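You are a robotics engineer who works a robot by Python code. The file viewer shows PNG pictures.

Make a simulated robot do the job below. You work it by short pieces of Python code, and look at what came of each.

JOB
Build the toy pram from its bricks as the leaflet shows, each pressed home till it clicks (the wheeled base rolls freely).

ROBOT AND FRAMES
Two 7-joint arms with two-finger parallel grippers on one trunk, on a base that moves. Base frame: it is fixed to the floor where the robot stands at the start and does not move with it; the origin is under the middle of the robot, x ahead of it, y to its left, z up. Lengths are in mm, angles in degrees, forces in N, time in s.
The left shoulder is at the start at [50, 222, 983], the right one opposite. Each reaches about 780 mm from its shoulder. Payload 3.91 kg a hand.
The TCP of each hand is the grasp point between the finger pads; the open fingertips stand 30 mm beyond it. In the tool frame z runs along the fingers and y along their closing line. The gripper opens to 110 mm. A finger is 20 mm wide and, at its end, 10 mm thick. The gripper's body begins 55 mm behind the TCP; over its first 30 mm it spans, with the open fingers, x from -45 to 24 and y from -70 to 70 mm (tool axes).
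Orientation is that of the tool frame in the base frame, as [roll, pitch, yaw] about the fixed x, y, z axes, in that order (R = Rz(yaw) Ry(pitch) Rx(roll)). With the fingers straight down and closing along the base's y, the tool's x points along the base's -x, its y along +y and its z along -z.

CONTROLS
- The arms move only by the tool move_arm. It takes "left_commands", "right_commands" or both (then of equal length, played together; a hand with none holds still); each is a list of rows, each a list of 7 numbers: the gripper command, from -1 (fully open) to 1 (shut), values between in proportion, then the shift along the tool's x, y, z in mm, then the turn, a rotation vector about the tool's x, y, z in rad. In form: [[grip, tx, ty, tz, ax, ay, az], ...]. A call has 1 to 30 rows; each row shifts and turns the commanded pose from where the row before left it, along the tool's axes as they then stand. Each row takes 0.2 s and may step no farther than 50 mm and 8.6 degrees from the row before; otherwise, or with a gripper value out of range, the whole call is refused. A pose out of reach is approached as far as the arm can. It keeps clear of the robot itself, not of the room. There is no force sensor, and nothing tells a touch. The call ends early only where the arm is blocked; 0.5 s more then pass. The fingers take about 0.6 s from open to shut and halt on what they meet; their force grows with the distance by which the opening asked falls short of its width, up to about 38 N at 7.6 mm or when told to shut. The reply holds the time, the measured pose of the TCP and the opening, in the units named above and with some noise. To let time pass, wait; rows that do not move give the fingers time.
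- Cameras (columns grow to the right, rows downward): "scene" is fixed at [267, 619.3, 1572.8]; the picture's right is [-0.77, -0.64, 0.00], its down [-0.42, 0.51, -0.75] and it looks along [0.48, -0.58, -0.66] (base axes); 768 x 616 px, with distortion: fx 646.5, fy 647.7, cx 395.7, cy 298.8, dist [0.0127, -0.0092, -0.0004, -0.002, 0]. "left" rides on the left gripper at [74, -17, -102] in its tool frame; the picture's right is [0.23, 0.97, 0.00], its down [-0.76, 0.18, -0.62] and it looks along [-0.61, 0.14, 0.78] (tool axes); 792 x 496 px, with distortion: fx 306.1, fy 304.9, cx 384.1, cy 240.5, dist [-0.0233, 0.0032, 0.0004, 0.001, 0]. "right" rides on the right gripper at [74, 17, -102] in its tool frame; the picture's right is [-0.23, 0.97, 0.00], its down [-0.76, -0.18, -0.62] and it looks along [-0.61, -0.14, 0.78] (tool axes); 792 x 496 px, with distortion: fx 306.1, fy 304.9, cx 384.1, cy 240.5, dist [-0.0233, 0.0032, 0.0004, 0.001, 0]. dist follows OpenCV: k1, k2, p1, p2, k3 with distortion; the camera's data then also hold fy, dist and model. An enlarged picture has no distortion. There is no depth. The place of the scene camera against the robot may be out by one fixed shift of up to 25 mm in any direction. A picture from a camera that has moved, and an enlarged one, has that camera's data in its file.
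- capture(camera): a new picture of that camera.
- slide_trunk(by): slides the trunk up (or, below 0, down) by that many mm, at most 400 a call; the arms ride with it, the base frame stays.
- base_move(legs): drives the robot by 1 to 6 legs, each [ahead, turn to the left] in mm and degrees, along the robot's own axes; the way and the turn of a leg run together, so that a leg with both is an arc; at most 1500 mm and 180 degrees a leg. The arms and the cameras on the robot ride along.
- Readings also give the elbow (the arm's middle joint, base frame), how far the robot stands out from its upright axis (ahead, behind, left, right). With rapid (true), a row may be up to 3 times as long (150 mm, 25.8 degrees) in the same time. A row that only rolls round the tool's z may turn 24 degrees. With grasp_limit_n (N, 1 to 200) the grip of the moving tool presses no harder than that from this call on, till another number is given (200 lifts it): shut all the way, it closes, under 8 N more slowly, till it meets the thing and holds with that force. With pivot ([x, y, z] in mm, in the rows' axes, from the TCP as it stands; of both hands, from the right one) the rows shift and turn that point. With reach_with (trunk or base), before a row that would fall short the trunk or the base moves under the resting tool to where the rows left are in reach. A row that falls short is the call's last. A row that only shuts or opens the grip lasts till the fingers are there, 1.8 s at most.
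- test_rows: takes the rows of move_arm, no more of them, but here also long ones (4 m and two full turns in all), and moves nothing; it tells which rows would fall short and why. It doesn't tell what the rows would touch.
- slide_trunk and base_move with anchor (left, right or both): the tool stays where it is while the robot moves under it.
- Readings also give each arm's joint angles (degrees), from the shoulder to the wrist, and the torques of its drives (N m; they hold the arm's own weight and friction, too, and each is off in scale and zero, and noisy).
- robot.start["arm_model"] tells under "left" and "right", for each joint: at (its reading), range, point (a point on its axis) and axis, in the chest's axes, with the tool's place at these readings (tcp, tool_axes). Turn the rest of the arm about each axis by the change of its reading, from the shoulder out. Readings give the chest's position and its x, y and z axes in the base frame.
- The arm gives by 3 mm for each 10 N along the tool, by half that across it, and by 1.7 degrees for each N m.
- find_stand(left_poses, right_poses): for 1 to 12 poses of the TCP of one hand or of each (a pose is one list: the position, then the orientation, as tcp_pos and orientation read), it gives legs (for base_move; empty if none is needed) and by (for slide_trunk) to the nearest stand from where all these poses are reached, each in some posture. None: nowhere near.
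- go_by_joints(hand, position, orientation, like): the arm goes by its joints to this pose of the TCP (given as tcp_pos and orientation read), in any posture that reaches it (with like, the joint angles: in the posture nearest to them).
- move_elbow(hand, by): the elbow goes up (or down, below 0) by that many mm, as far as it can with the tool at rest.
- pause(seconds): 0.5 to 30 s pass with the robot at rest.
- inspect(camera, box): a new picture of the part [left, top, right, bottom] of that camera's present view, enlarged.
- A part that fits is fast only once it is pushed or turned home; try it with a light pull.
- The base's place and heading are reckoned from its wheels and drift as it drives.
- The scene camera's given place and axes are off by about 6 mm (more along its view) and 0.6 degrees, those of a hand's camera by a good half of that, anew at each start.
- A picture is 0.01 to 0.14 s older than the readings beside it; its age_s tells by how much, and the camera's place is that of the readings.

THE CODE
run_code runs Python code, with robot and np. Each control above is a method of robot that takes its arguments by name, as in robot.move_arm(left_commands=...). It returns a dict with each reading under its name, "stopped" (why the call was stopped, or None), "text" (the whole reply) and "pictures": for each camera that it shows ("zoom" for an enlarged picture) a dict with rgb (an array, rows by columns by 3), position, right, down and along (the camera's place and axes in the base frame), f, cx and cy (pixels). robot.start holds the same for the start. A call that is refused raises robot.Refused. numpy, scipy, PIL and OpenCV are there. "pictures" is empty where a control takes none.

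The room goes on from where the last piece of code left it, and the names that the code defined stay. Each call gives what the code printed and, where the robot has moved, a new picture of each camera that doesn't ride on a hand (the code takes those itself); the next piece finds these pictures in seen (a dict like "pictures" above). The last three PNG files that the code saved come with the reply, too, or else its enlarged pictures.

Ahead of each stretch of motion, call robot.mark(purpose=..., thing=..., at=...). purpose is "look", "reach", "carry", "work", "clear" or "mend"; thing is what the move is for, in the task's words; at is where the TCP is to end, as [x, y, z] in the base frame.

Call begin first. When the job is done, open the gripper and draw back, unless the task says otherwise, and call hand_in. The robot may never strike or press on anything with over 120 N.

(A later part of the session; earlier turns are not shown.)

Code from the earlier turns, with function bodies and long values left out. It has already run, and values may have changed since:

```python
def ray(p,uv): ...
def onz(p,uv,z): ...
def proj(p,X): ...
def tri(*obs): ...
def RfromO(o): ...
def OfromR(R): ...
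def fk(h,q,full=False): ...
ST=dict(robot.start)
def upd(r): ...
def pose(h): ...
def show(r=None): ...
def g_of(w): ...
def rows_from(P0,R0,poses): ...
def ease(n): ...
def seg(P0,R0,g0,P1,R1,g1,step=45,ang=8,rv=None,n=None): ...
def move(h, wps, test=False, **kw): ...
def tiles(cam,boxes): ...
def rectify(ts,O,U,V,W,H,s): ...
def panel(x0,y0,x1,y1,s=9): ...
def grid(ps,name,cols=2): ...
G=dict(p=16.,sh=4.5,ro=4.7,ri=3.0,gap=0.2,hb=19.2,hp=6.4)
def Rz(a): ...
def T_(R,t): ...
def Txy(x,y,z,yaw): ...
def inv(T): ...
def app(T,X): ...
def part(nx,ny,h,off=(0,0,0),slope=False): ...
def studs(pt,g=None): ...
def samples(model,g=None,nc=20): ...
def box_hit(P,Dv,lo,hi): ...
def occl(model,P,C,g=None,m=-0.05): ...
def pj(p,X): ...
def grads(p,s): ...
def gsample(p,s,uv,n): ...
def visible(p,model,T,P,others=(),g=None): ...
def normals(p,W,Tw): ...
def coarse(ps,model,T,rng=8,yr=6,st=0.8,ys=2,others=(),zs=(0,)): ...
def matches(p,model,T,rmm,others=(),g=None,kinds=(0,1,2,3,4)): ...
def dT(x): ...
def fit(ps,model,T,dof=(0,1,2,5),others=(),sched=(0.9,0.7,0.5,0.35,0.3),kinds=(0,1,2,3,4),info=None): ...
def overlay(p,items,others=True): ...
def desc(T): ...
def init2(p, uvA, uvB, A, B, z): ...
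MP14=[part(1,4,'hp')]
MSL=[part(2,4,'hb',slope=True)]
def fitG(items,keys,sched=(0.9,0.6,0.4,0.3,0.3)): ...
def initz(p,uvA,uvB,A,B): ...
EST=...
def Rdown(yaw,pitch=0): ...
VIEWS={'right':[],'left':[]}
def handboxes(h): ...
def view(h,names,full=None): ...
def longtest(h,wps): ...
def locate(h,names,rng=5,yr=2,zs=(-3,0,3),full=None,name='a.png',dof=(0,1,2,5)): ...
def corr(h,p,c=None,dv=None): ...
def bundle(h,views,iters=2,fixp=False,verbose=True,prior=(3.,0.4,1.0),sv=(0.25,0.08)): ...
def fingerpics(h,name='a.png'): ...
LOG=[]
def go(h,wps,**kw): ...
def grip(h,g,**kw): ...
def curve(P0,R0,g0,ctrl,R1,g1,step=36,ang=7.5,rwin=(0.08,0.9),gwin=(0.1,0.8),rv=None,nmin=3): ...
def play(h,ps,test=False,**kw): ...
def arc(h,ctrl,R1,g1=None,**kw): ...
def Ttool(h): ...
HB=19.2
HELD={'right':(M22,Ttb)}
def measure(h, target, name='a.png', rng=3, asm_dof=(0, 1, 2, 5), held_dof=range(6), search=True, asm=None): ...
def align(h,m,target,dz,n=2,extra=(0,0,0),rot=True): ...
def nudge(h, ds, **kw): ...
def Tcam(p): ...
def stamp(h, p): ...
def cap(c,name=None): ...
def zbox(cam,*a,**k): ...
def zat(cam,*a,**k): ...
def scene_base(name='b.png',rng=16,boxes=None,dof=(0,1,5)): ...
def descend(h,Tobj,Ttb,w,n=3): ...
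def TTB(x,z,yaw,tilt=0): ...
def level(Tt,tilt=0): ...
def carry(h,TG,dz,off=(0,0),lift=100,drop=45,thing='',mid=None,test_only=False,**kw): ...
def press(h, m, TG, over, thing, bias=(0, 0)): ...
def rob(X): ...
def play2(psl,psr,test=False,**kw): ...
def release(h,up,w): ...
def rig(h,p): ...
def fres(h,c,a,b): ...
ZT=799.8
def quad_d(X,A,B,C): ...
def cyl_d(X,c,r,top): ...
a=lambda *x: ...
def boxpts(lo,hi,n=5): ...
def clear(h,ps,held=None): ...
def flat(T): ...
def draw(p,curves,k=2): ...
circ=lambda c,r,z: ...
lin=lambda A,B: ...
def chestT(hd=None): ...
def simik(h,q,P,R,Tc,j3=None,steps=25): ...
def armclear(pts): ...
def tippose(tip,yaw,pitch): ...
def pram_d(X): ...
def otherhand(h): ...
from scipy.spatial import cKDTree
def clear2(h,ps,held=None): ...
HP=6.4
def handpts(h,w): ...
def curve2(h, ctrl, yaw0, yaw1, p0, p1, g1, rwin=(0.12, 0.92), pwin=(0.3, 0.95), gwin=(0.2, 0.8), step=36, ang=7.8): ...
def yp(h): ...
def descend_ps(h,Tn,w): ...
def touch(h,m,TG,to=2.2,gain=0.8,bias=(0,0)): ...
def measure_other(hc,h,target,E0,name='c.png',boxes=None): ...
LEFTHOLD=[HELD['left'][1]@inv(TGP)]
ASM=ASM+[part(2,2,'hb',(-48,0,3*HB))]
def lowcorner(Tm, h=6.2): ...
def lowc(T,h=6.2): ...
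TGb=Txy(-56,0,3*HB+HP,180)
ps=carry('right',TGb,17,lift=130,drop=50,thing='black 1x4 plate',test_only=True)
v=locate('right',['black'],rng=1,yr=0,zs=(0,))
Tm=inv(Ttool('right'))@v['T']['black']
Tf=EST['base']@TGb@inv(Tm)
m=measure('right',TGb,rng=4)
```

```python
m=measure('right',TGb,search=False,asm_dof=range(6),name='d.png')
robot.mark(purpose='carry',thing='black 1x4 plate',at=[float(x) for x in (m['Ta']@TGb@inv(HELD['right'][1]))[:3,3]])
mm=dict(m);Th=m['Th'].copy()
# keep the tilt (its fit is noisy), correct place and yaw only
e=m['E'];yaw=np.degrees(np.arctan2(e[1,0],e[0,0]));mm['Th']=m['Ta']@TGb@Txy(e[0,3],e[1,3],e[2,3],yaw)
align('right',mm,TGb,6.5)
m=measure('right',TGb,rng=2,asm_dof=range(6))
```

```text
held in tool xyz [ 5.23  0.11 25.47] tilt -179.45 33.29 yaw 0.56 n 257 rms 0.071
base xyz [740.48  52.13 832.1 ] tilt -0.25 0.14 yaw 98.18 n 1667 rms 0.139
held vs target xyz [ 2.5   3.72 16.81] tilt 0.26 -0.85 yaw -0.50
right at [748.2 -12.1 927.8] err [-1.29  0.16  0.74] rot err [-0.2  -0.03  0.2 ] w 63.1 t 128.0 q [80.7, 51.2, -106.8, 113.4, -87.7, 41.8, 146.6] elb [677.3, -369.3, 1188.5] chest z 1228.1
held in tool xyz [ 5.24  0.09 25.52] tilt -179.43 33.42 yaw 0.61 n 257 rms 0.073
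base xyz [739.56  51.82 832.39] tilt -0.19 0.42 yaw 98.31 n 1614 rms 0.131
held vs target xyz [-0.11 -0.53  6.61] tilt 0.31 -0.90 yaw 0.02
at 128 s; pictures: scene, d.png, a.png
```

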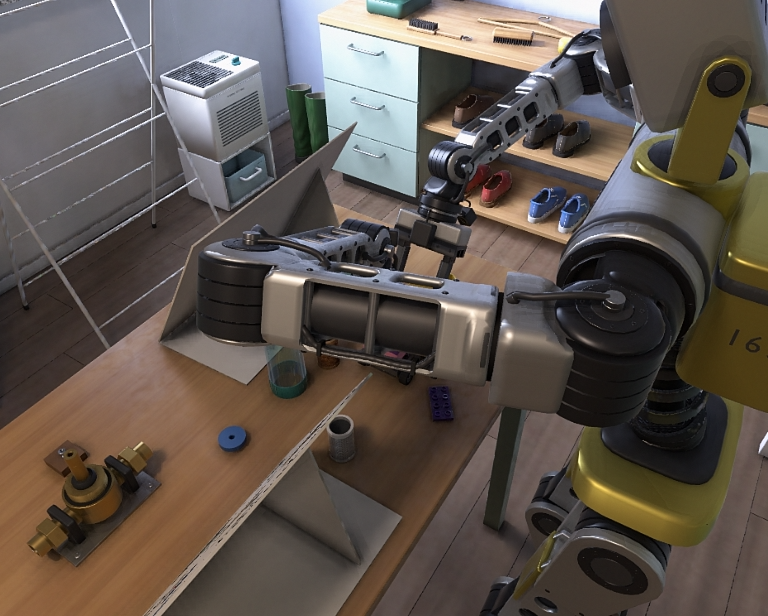

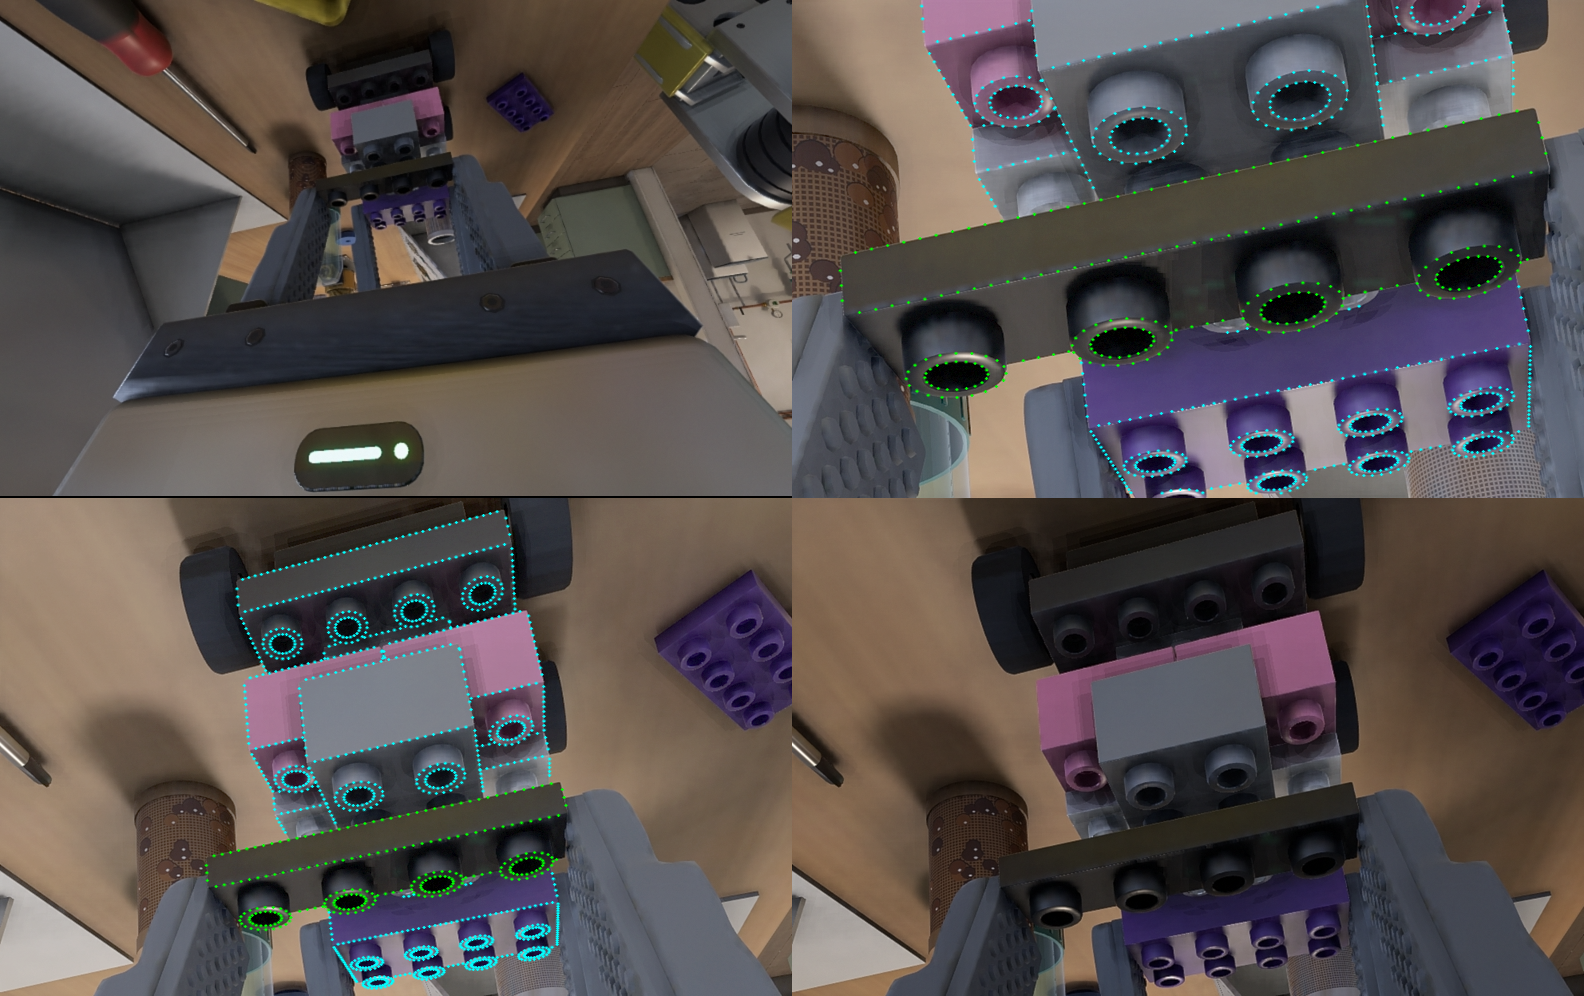

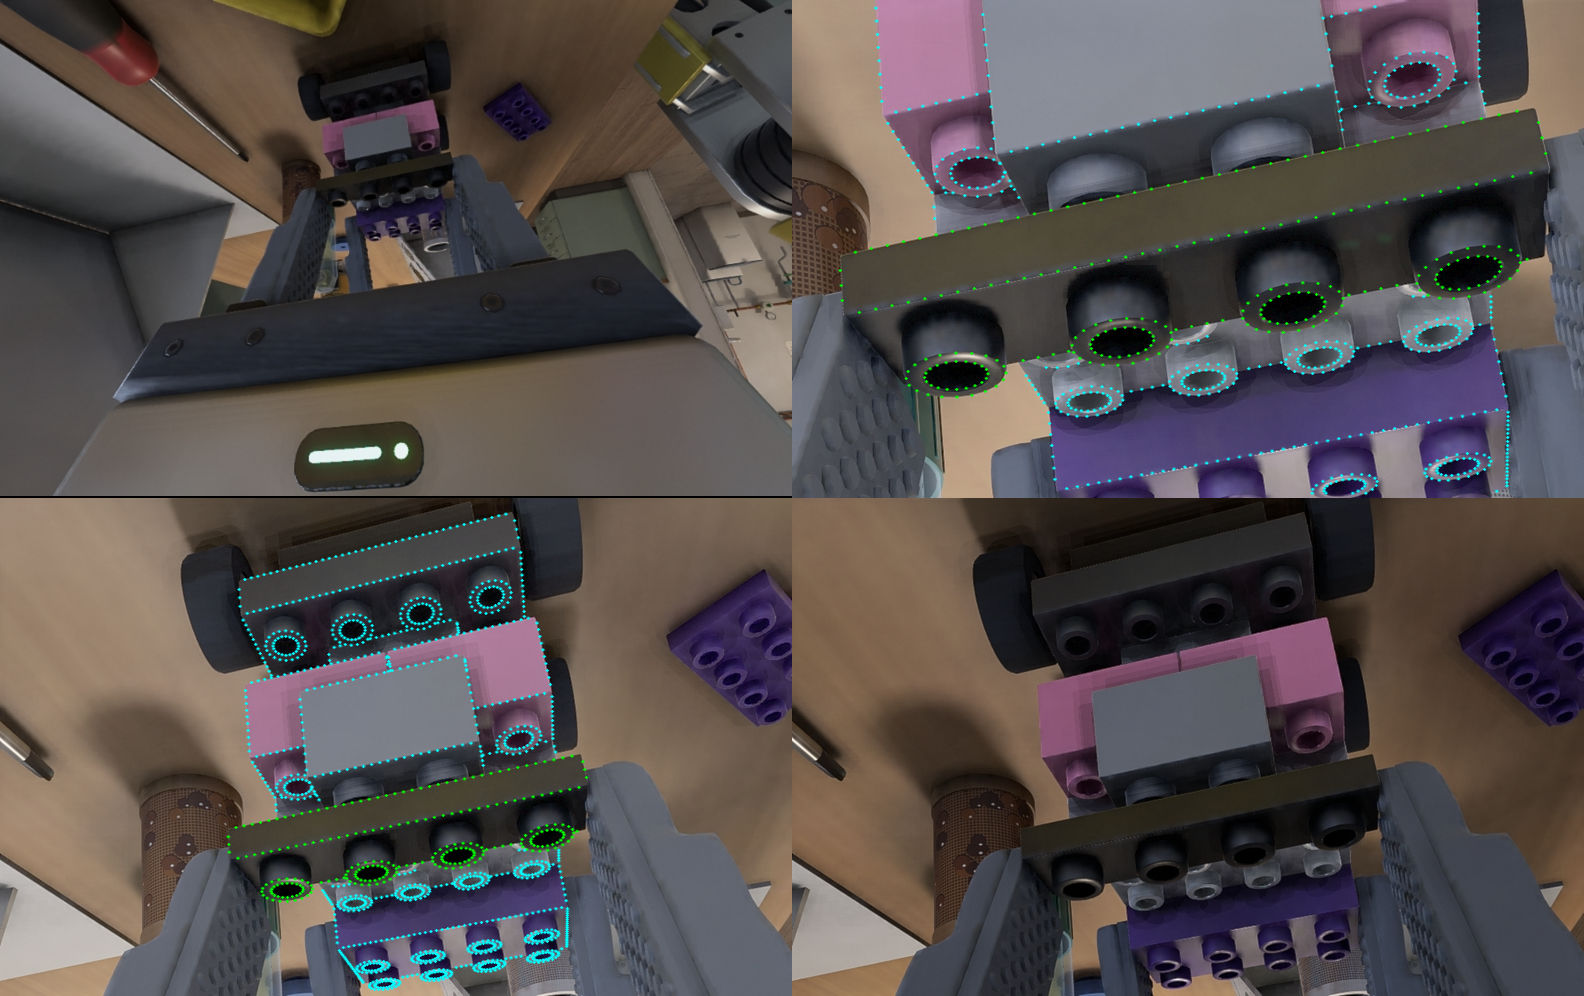

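```python
touch('right',m,TGb,to=2.6,gain=0.8)
m=measure('right',TGb,rng=2,asm_dof=range(6))
```

```text
right asked [ 0.43 -0.03 -4.01] went [-1.8  0.4 -3.4] at [746.4 -11.7 924.4] [-179.7, 32.2, -81.0] w 63.1 stopped None t 128.7 tq [9.63, 1.84, 4.68, 1.87, 0.16, -0.61, 0.18]
held in tool xyz [ 5.33  0.11 25.35] tilt -179.69 33.42 yaw 0.32 n 257 rms 0.072
base xyz [738.41  52.3  831.74] tilt -0.17 0.33 yaw 98.31 n 1709 rms 0.129
held vs target xyz [-0.12 -1.23  4.04] tilt 0.22 -0.88 yaw 0.26
at 129 s; pictures: scene, a.png
```

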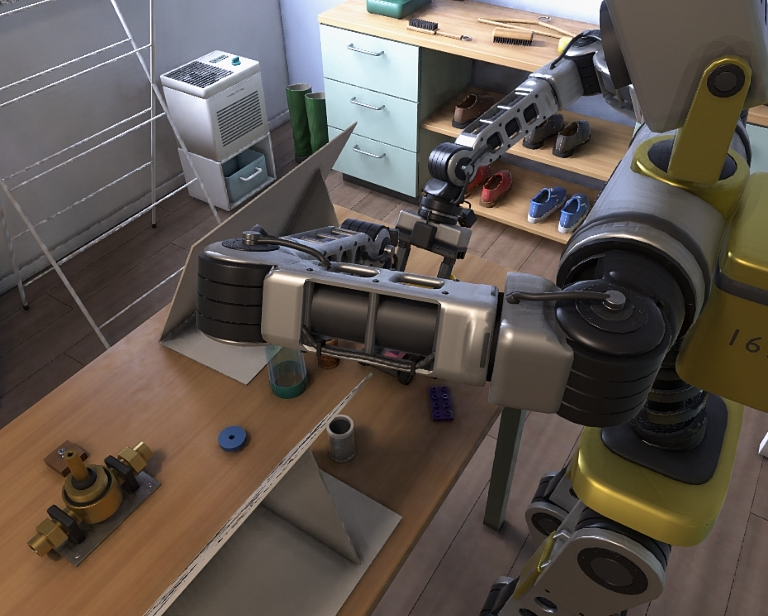

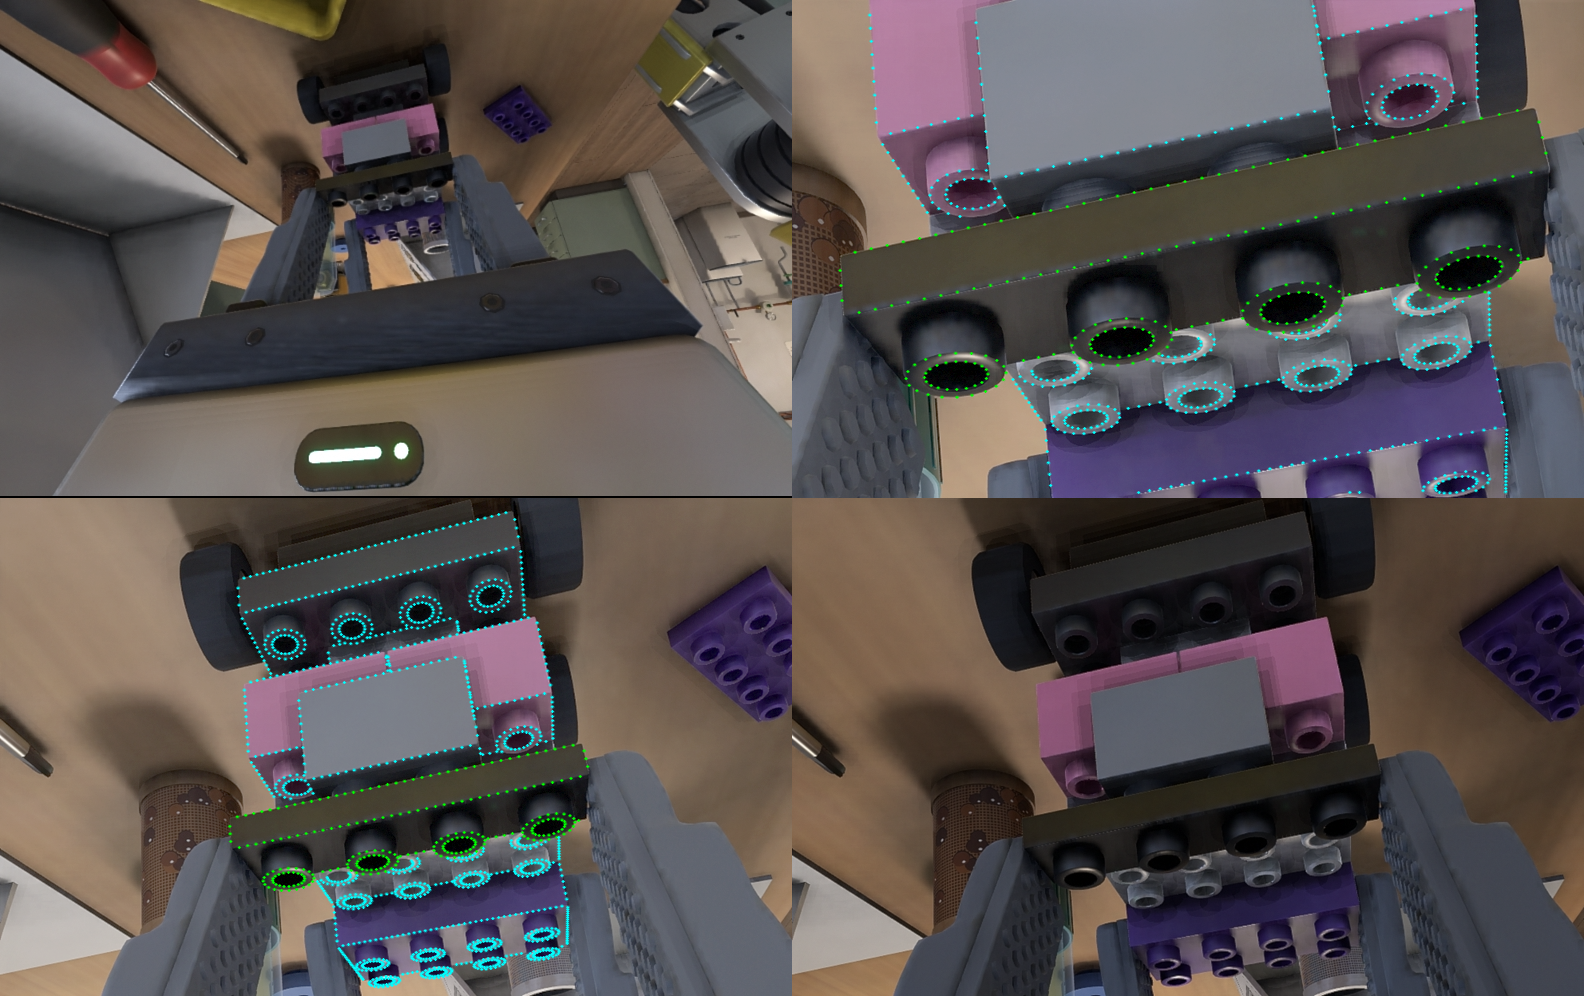

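```python
Tg=m['Ta']@TGb;e=m['E'][:3,3];d=-(Tg[:3,:3]@np.array([e[0],e[1],0]))
nudge('right',[d+[0,0,0.2]])
m=measure('right',TGb,rng=2,asm_dof=range(6))
```

```text
right asked [1.24 0.06 0.2 ] went [ 1.2 -0.6 -0.9] at [747.6 -12.3 923.5] [-179.8, 32.2, -81.0] w 63.1 stopped None t 129.6 tq [9.59, 1.34, 5.03, 0.69, -0.03, -0.62, 0.14]
held in tool xyz [ 5.38  0.11 25.27] tilt -179.75 33.44 yaw 0.27 n 257 rms 0.073
base xyz [738.17  51.65 831.67] tilt -0.17 0.27 yaw 98.42 n 1726 rms 0.129
held vs target xyz [0.04 0.06 3.32] tilt 0.11 -0.97 yaw 0.26
at 130 s; pictures: scene, a.png
```

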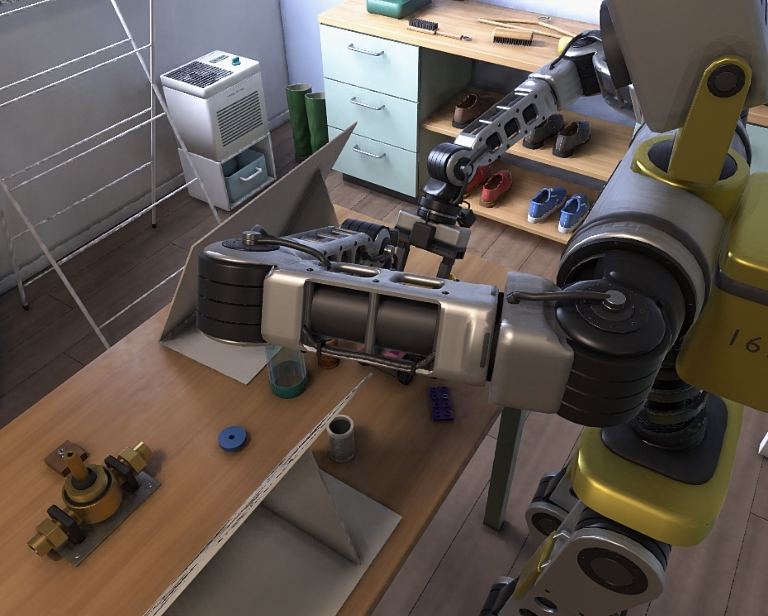

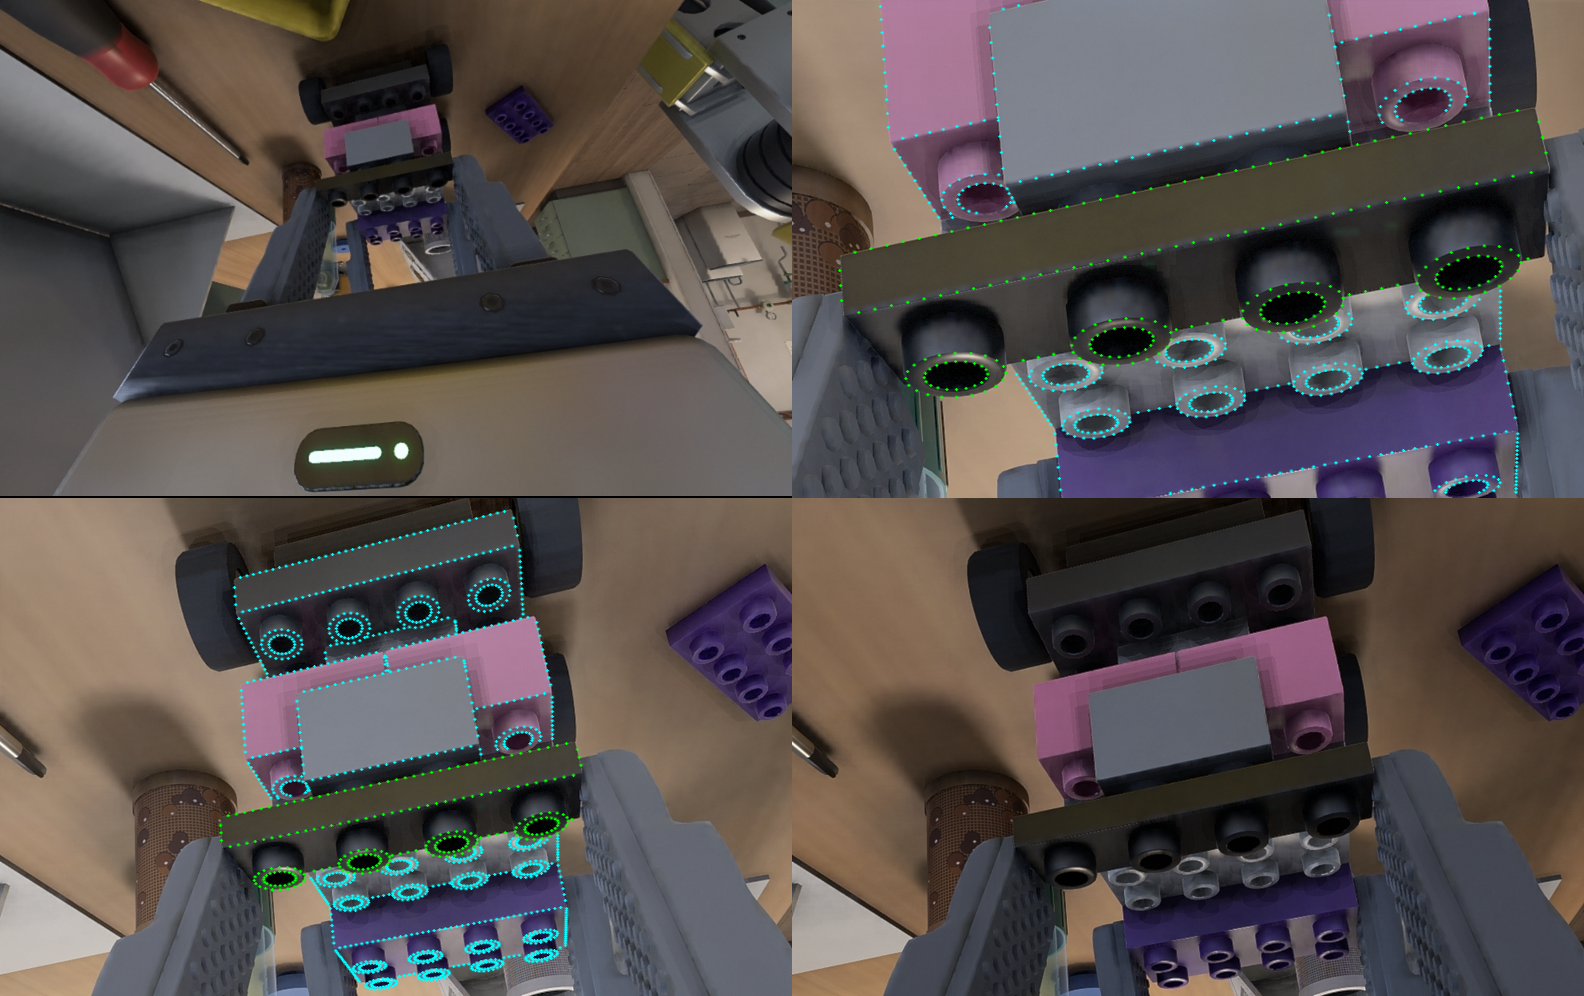

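```python
press('right',m,TGb,4.0,'black 1x4 plate',bias=(-0.7,0))
m=measure('right',TGb,rng=2,asm_dof=range(6))
```

```text
right asked [-0.16  0.73 -7.33] went [ 0.   0.9 -2.4] at [747.6 -11.4 921.1] [-179.8, 32.5, -81.2] w 63.1 stopped None t 130.6 tq [7.18, 1.68, 2.94, -0.53, -0.46, -0.47, 0.07]
held in tool xyz [ 5.37  0.13 25.28] tilt -179.80 33.29 yaw 0.23 n 254 rms 0.101
base xyz [738.01  52.94 832.95] tilt -0.06 0.10 yaw 98.37 n 1735 rms 0.134
held vs target xyz [ 0.11  0.08 -0.15] tilt 0.19 -0.69 yaw 0.13
at 131 s; pictures: scene, a.png
```

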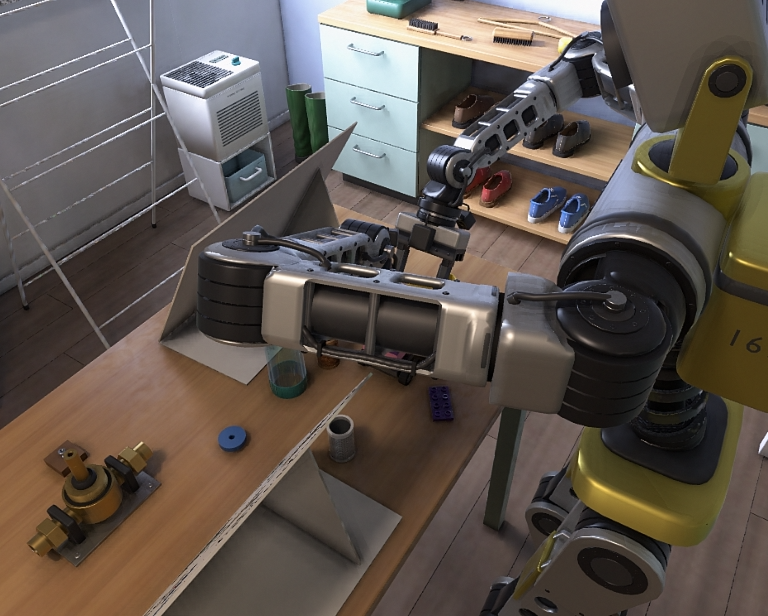

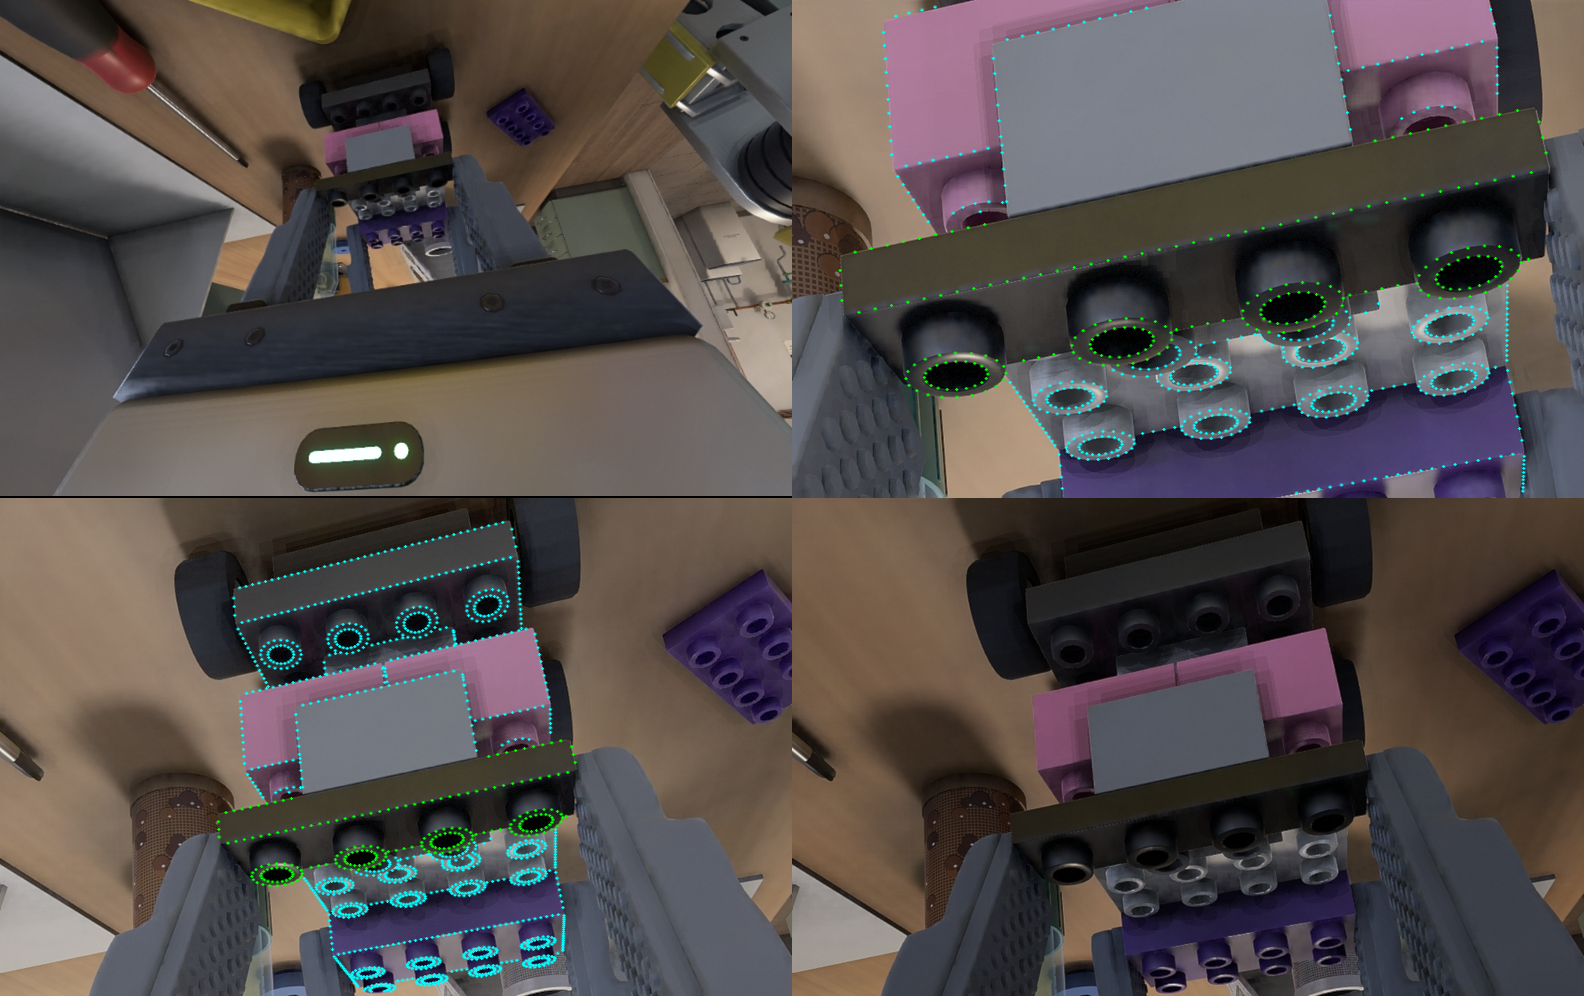

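```python
ASM.append(part(1,4,'hp',(-56,0,3*HB+HP)) if False else dict(MP14[0],off=np.array([-56,0,3*HB+HP])))
print(ASM[-1],ASM[-2],MSL,G)
print({k:robot.start[k] for k in robot.start if k not in('pictures','text','arm_model')})
print([(l[0],l[1].round()) for l in LOG if l[0]=='left'])
print([(v['tcp'][0].round(),OfromR(v['tcp'][1]).round()) for v in VIEWS['left']])
print([(v['tcp'][0].round(),OfromR(v['tcp'][1]).round()) for v in VIEWS['right']])
```

```text
{'nx': 1, 'ny': 4, 'h': 'hp', 'off': array([-56.,   0.,  64.]), 'slope': False} {'nx': 2, 'ny': 2, 'h': 'hb', 'off': array([-48. ,   0. ,  57.6]), 'slope': False} [{'nx': 2, 'ny': 4, 'h': 'hb', 'off': array([0., 0., 0.]), 'slope': True}] {'p': 16.0, 'sh': 4.178786320938628, 'ro': 4.632517449718614, 'ri': 2.9398830993001406, 'gap': 0.481041887015903, 'hb': 19.15, 'hp': 6.2, 'hbase': 9.9320495119051}
{'stopped': None, 'time_s': 0.0, 'left_tcp_pos': [388.7, 203.8, 1123.1], 'left_orientation': [-180.0, 0.1, 180.0], 'left_grip_width': 110.0, 'left_joint angles': [142.6, 36.5, -102.8, 80.6, -50.4, 115.2, -131.7], 'left_joint torques': [9.22, -2.82, 4.16, -2.28, 0.0, -0.03, 0.07], 'left_elbow': [205.4, 384.4, 1177.5], 'right_tcp_pos': [438.6, -154.0, 1127.0], 'right_orientation': [180.0, 0.0, 180.0], 'right_grip_width': 110.1, 'right_joint angles': [136.4, 23.5, -101.0, 64.2, -53.9, 115.2, -135.2], 'right_joint torques': [11.0, -0.07, 2.89, -2.43, 0.09, -0.15, 0.2], 'right_elbow': [247.0, -323.1, 1185.3], 'trunk travel left (down, up)': [-225.0, 257.0], 'robot x, y, heading': [-0.3, 1.4, 0.1], 'stands out': [487.0, 293.0, 453.0, 391.0], 'chest position': [1.1, 1.4, 983.8], 'chest axes': [[1.0, 0.0, 0.0], [0.0, 1.0, 0.0], [0.0, 0.0, 1.0]]}
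[('left', array([  36.,   43., -190.])), ('left', array([  23.,  -28., -160.])), ('left', array([  1.,   2., -40.])), ('left', array([-203., -303.,   68.])), ('left', array([  3.,  -2., -10.])), ('left', array([273., 325.,  -7.])), ('left', array([  3.,  -5., -41.])), ('left', array([-251., -318.,   69.])), ('left', array([ -5.,  -3., -12.])), ('left', array([114.,   6., 146.])), ('left', array([  1.,  -6., -12.]))]
[(array([ 712.,  278., 1364.]), array([-180.,    0., -172.])), (array([ 868.,  342., 1220.]), array([180.,   0., -94.])), (array([ 906.,  387., 1028.]), array([-180.,   -0.,  -24.])), (array([927., 358., 873.]), array([180.,   0., -23.])), (array([929., 362., 832.]), array([180.,  -0., -23.])), (array([1000.,  385.,  875.]), array([180., -14.,  -8.])), (array([1002.,  379.,  835.]), array([-180.,  -14.,   -8.])), (array([ 795.,  278., 1032.]), array([180., -14.,   8.])), (array([751., 206., 868.]), array([180., -14.,   7.])), (array([751., 208., 835.]), array([180., -14.,   7.]))]
[(array([ 980.,  -21., 1226.]), array([-180.,   -8.,    8.])), (array([ 770.,  -31., 1039.]), array([-180.,   -0.,  -60.])), (array([ 646., -112.,  874.]), array([180.,  -0., -45.])), (array([672., -61., 868.]), array([180.,  -0., -49.])), (array([672., -61., 868.]), array([180.,  -0., -49.])), (array([677., -53., 835.]), array([180.,   0., -51.])), (array([624., -36., 866.]), array([180.,   0.,  78.])), (array([602., 175., 863.]), array([-180.,   -0.,  120.])), (array([605., 181., 829.]), array([180.,   0., 120.])), (array([ 782., -218.,  869.]), array([180.,  32., -54.])), (array([ 781., -220.,  834.]), array([-180.,   32.,  -53.])), (array([1028., -200.,  868.]), array([-180.,  -30.,   19.])), (array([1044., -191.,  832.]), array([180., -30.,  18.])), (array([1045., -192.,  832.]),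 array([180., -30.,  18.])), (array([ 842., -205.,  833.]), array([180., -30.,  14.])), (array([ 843., -206.,  833.]), array([180., -30.,  14.])), (array([ 849., -212.,  849.]), array([180.,  32., -77.])), (array([ 852., -213.,  830.]), array([-180.,   32.,  -76.])), (array([ 852., -213.,  830.]), array([180.,  32., -76.])), (array([ 852., -213.,  830.]), array([180.,  32., -76.]))]
at 131 s; pictures: none, as the robot has not moved
```

```python
T0=Txy(650,-181,ZT+19.15,-26)
cand=[]
for i,v_ in enumerate(VIEWS['right']):
    p=corr('right',v_['full']);uv=pj(p,T0[:3,3][None])[0];d=(T0[:3,3]-p['position'])@np.array(p['along'])
    if d>0 and 0<uv[0]<792 and 0<uv[1]<496: cand.append(i);print(i,uv.round(),round(d))
ims=[overlay(corr('right',VIEWS['right'][i]['full']),[(MSL,T0)]) for i in [cand[1],cand[2],9,16]]
grid(ims,'a.png')
```

```text
0 [483. 267.] 633
2 [461.  40.] 132
6 [493. 314.] 241
7 [339. 432.] 384
8 [333. 464.] 361
9 [513. 195.] 233
10 [523. 241.] 223
16 [701. 172.] 184
17 [716. 201.] 180
18 [716. 200.] 180
19 [716. 200.] 180
at 131 s; pictures: a.png
```

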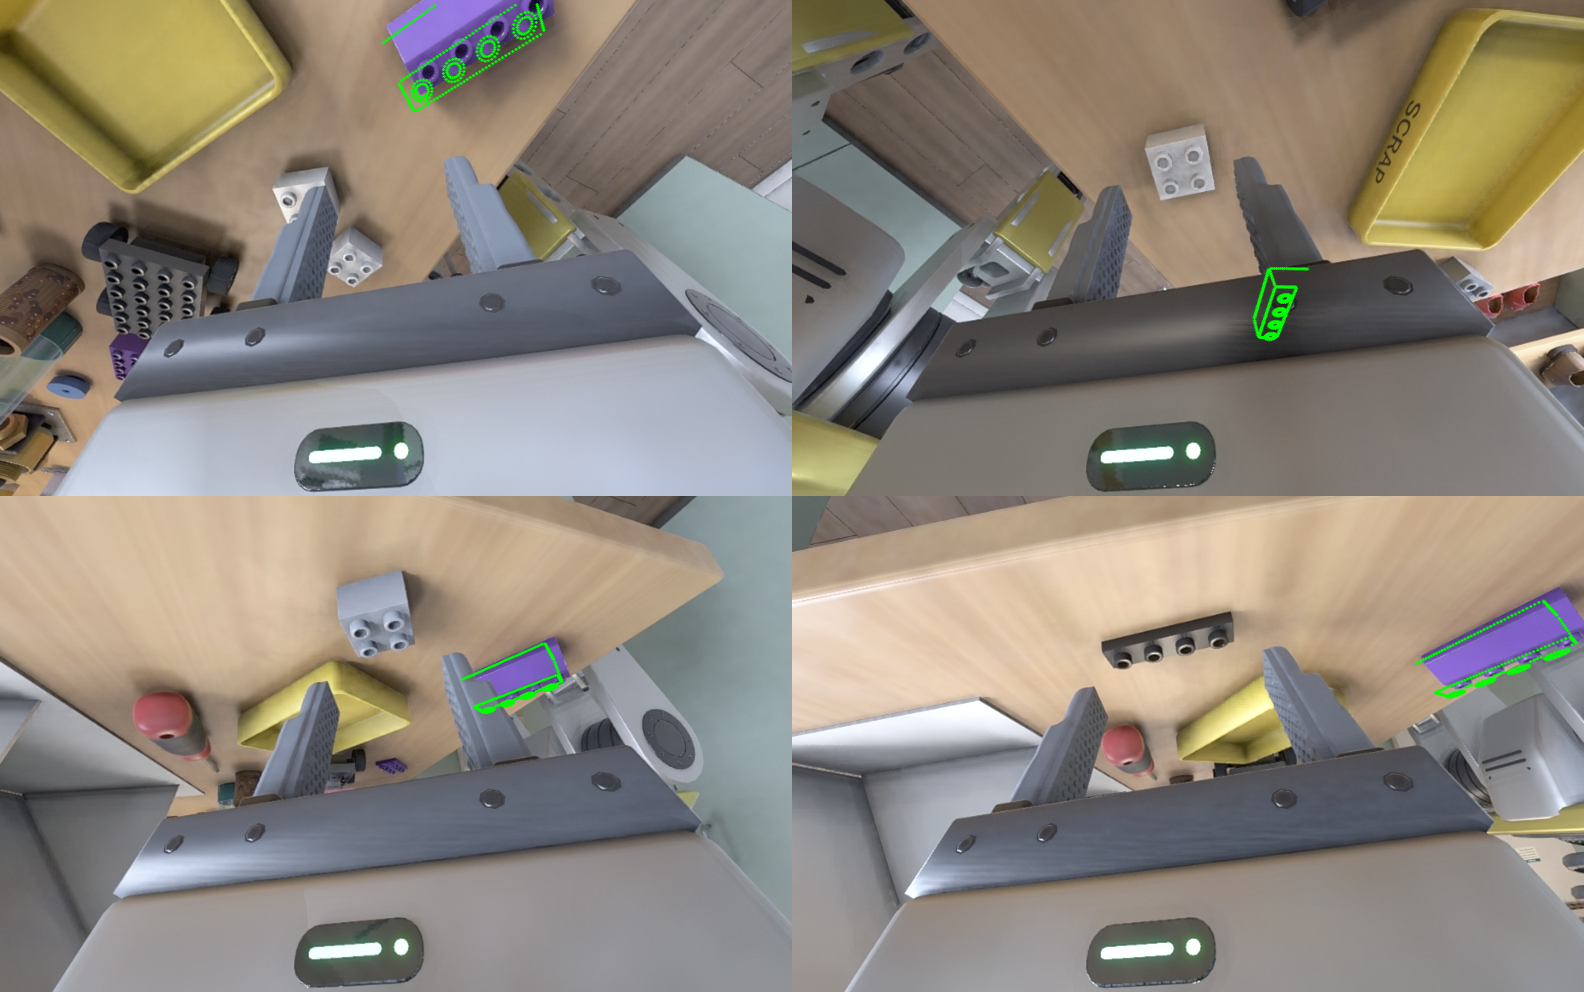

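```python
pp=[]
for i in (2,9,16):
    p=corr('right',VIEWS['right'][i]['full']);pp.append(p)
Ts=coarse(pp,MSL,T0,rng=12,yr=6,st=1.0,ys=2);Ts=fit(pp,MSL,Ts,dof=(0,1,5),sched=(1.5,1.0,0.7));print(desc(Ts));EST['slope']=Ts
grid([overlay(p,[(MSL,Ts)]) for p in pp[:2]],'a.png')
Tc=chestT();cam=a(267,619.3,1572.8);los=np.linspace(cam,a(740,53,880),60)
for P,yaw,pit in [((690,320,1160),-82,-14),((760,330,1160),-82,-14),((800,330,1180),-60,-20),((720,330,1250),-82,-14),((760,330,1130),-60,-20),((790,300,1100),-60,-20)]:
    R=Rdown(yaw,pit);q,e,pts=simik('left',ST['left_joint angles'],a(*P),R,Tc,j3=-118)
    X=np.vstack([np.linspace(pts[1],pts[3],12),np.linspace(pts[3],pts[5],12),np.linspace(pts[5],a(*P),8)])
    print(P,q.round(),round(e,1),armclear(pts),'elbow',pts[3].round(),'los',int(cKDTree(X).query(los)[0].min()));clear('left',[(a(*P),R,g_of(84))])
```

```text
xyz [ 651.26 -188.75  818.95] tilt 0.00 0.00 yaw -27.47
(690, 320, 1160) [ 132.   62. -118.  113.  -59.   83.  -46.] 0.0 {'st1': 336, 'st2': 210} elbow [ 442.  522. 1323.] los 42
clearance {'st2': 87}
(760, 330, 1160) [ 126.   52. -118.   95.  -57.   82.  -54.] 0.0 {'st1': 300, 'st2': 204} elbow [ 492.  498. 1336.] los 12
clearance {}
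(800, 330, 1180) [ 127.   49. -118.   90.  -56.   76.  -36.] 0.0 {'st1': 309, 'st2': 205} elbow [ 499.  492. 1341.] los 6
clearance {}
(720, 330, 1250) [ 140.   53. -117.   95.  -49.   93.  -52.] 0.0 {'st1': 394, 'st2': 217} elbow [ 460.  496. 1368.] los 11
clearance {}
(760, 330, 1130) [ 124.   59. -118.  103.  -63.   71.  -31.] 0.0 {'st1': 290, 'st2': 189} elbow [ 470.  517. 1312.] los 36
clearance {}
(790, 300, 1100) [ 118.   51. -118.  100.  -64.   65.  -29.] 0.0 {'st1': 240, 'st2': 180} elbow [ 509.  499. 1311.] los 22
clearance {}
at 131 s; pictures: a.png
```

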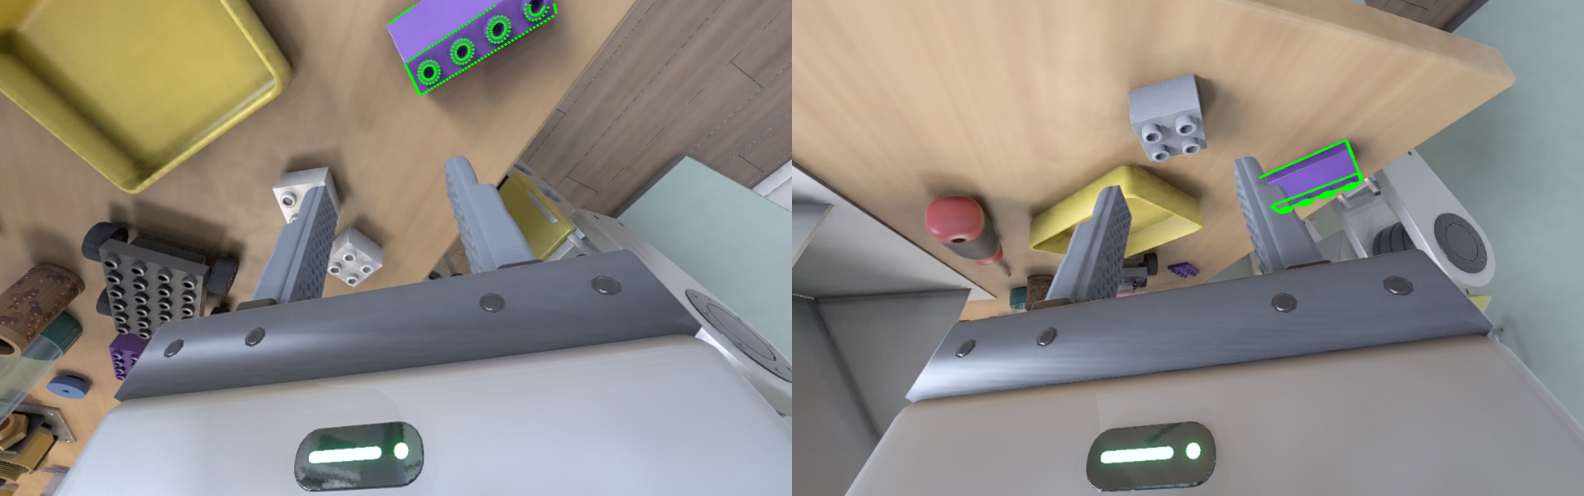

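```python
robot.mark(purpose='clear',thing='black 1x4 plate',at=[float(x) for x in pose('right')[0]])
release('right',4.3,82)
robot.mark(purpose='clear',thing='purple 2x4 brick',at=[float(x) for x in pose('left')[0]])
release('left',5,84)
TtbS=TTB(5,17,0)   # slope's centre 5 mm ahead of the fingers' middle
Tg=EST['slope']@inv(TtbS);print(desc(Tg))
Pr=pose('right')[0];Ph=Tg[:3,3]+[0,0,38];o=ST['right_orientation']
psr=curve2('right',[Pr+[3,-15,70],Ph+[10,10,90],Ph],o[2],-27.5,o[1],0,g_of(86),rwin=(0.15,0.92),pwin=(0.2,0.9))
Pl=pose('left')[0];Prest=a(750,320,1110)
psl=arc('left',[Pl+[0,8,110],Prest+[0,-110,0],Prest],Rdown(-72,-14),g_of(84),rwin=(0.3,0.9))
print(np.array([np.r_[p[0],OfromR(p[1])] for p in psr]).round());print(np.array([np.r_[p[0],OfromR(p[1])] for p in psl]).round())
clear('right',psr);clear('left',psl);print(play2(psl,psr,test=True))
n=max(len(psl),len(psr));f=lambda ps,i:ps[min(i,len(ps)-1)]
print([int(cKDTree(handpts('left',84)@f(psl,i)[1].T+f(psl,i)[0]).query(handpts('right',84)@f(psr,i)[1].T+f(psr,i)[0])[0].min()) for i in range(n)])
TGs=Txy(32,0,4*HB,0);Tp=EST['base']@TGs@inv(TtbS);Tq=EST['pplate']@inv(TTB(-8,24.6,0))
L=cKDTree(handpts('left',84)@psl[-1][1].T+psl[-1][0])
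for T,dz in((Tp,0),(Tp,70),(Tq,0),(Tq,150)): print(desc(T),int(L.query(app(T,handpts('right',84))+[0,0,dz])[0].min()))
pr_=cap('right','r.png');pl_=cap('left','l.png')
```

```text
right released [749.0, -10.3, 919.4] 81.6 None
left released [734.9, 90.8, 906.6] 83.6 None
xyz [ 646.82 -186.44  835.95] tilt 180.00 0.00 yaw -27.47
[[ 748.  -17.  936.  180.   33.  -81.]
 [ 737.  -40.  954.  180.   33.  -78.]
 [ 727.  -60.  959.  180.   29.  -72.]
 [ 715.  -79.  960.  180.   25.  -66.]
 [ 704.  -98.  957.  180.   21.  -60.]
 [ 693. -117.  952.  180.   17.  -54.]
 [ 681. -135.  944.  180.   13.  -48.]
 [ 671. -152.  933.  180.    9.  -42.]
 [ 661. -166.  919.  180.    5.  -36.]
 [ 653. -178.  902.  180.    1.  -30.]
 [ 648. -185.  884.  180.    0.  -27.]
 [ 647. -186.  874.  180.    0.  -27.]]
[[ 735.   93.  926.  180.  -14.  -82.]
 [ 736.  103.  959.  180.  -14.  -82.]
 [ 738.  118.  991.  180.  -14.  -82.]
 [ 740.  138. 1019.  180.  -14.  -81.]
 [ 742.  162. 1045.  180.  -14.  -79.]
 [ 744.  189. 1067.  180.  -14.  -77.]
 [ 746.  219. 1085.  180.  -14.  -76.]
 [ 748.  251. 1098.  180.  -14.  -74.]
 [ 750.  285. 1107.  180.  -14.  -72.]
 [ 750.  309. 1110.  180.  -14.  -72.]
 [ 750.  320. 1110.  180.  -14.  -72.]]
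clearance {'tray': 39, 'pram': 9}
clearance {'dome': 63, 'brown': 45, 'pram': 6}
('every row is in reach', 12)
[47, 80, 111, 141, 177, 218, 258, 301, 345, 383, 404, 409]
xyz [733.96  79.81 926.7 ] tilt 179.94 0.10 yaw 98.37 111
xyz [733.96  79.81 926.7 ] tilt 179.94 0.10 yaw 98.37 105
xyz [628.92  88.33 830.6 ] tilt 180.00 0.00 yaw 44.24 160
xyz [628.92  88.33 830.6 ] tilt 180.00 0.00 yaw 44.24 129
at 133 s; pictures: scene, r.png, l.png
```

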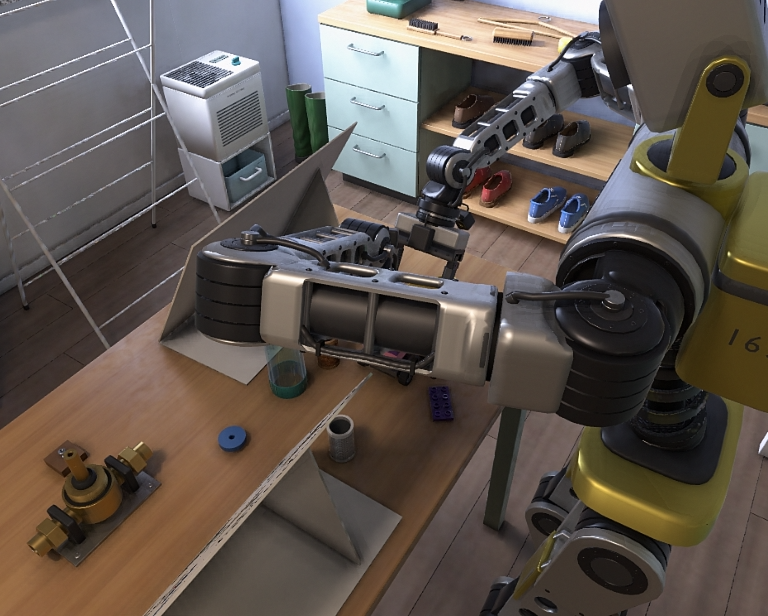

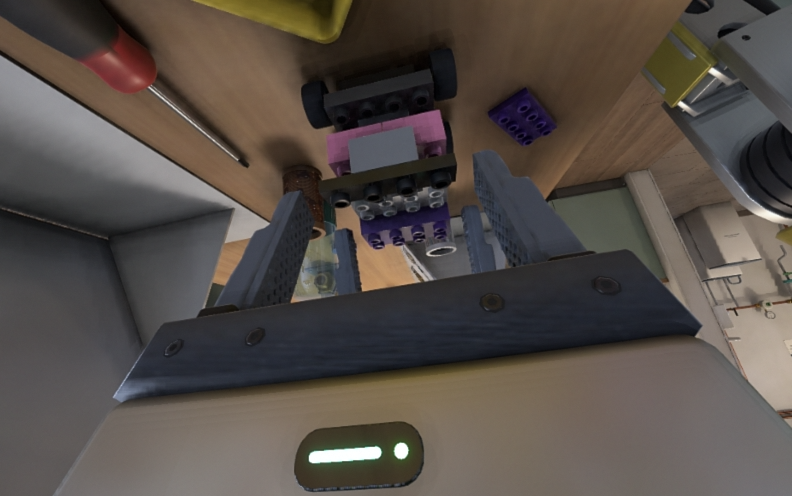

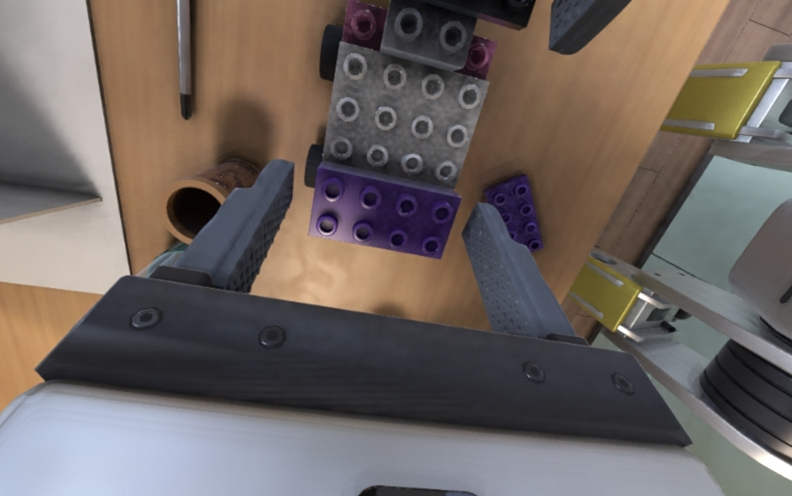

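```python
robot.mark(purpose='reach',thing='purple slope brick',at=[float(x) for x in Tg[:3,3]])
play2(psl,psr)
v=locate('right',['slope'],rng=6,yr=4,zs=(-3,0,3))
Tm=inv(Ttool('right'))@v['T']['slope'];print(desc(Tm))
```

```text
left [750.3, 317.4, 1109.1] [179.8, -14.0, -72.1] w 83.6 q [113.0, 56.5, -107.7, 104.5, -68.9, 77.5, -37.2] elb [493.0, 514.2, 1297.0]
right [645.8, -188.2, 874.7] [179.9, -0.1, -27.6] w 85.7 q [78.6, 70.9, -121.6, 135.0, -125.1, 64.7, 110.9] elb [600.9, -437.8, 1198.1]
t 136.4 base [355.6, 27.5, 9.8] chest [357.6, 23.3, 1231.7] stopped None
slope xyz [ 652.26 -187.44  819.88] tilt 0.00 0.00 yaw -26.80 n 317 rms 0.072
xyz [ 5.28 -3.77 54.83] tilt -179.90 -0.10 yaw -0.80
at 136 s; pictures: scene, a.png
```

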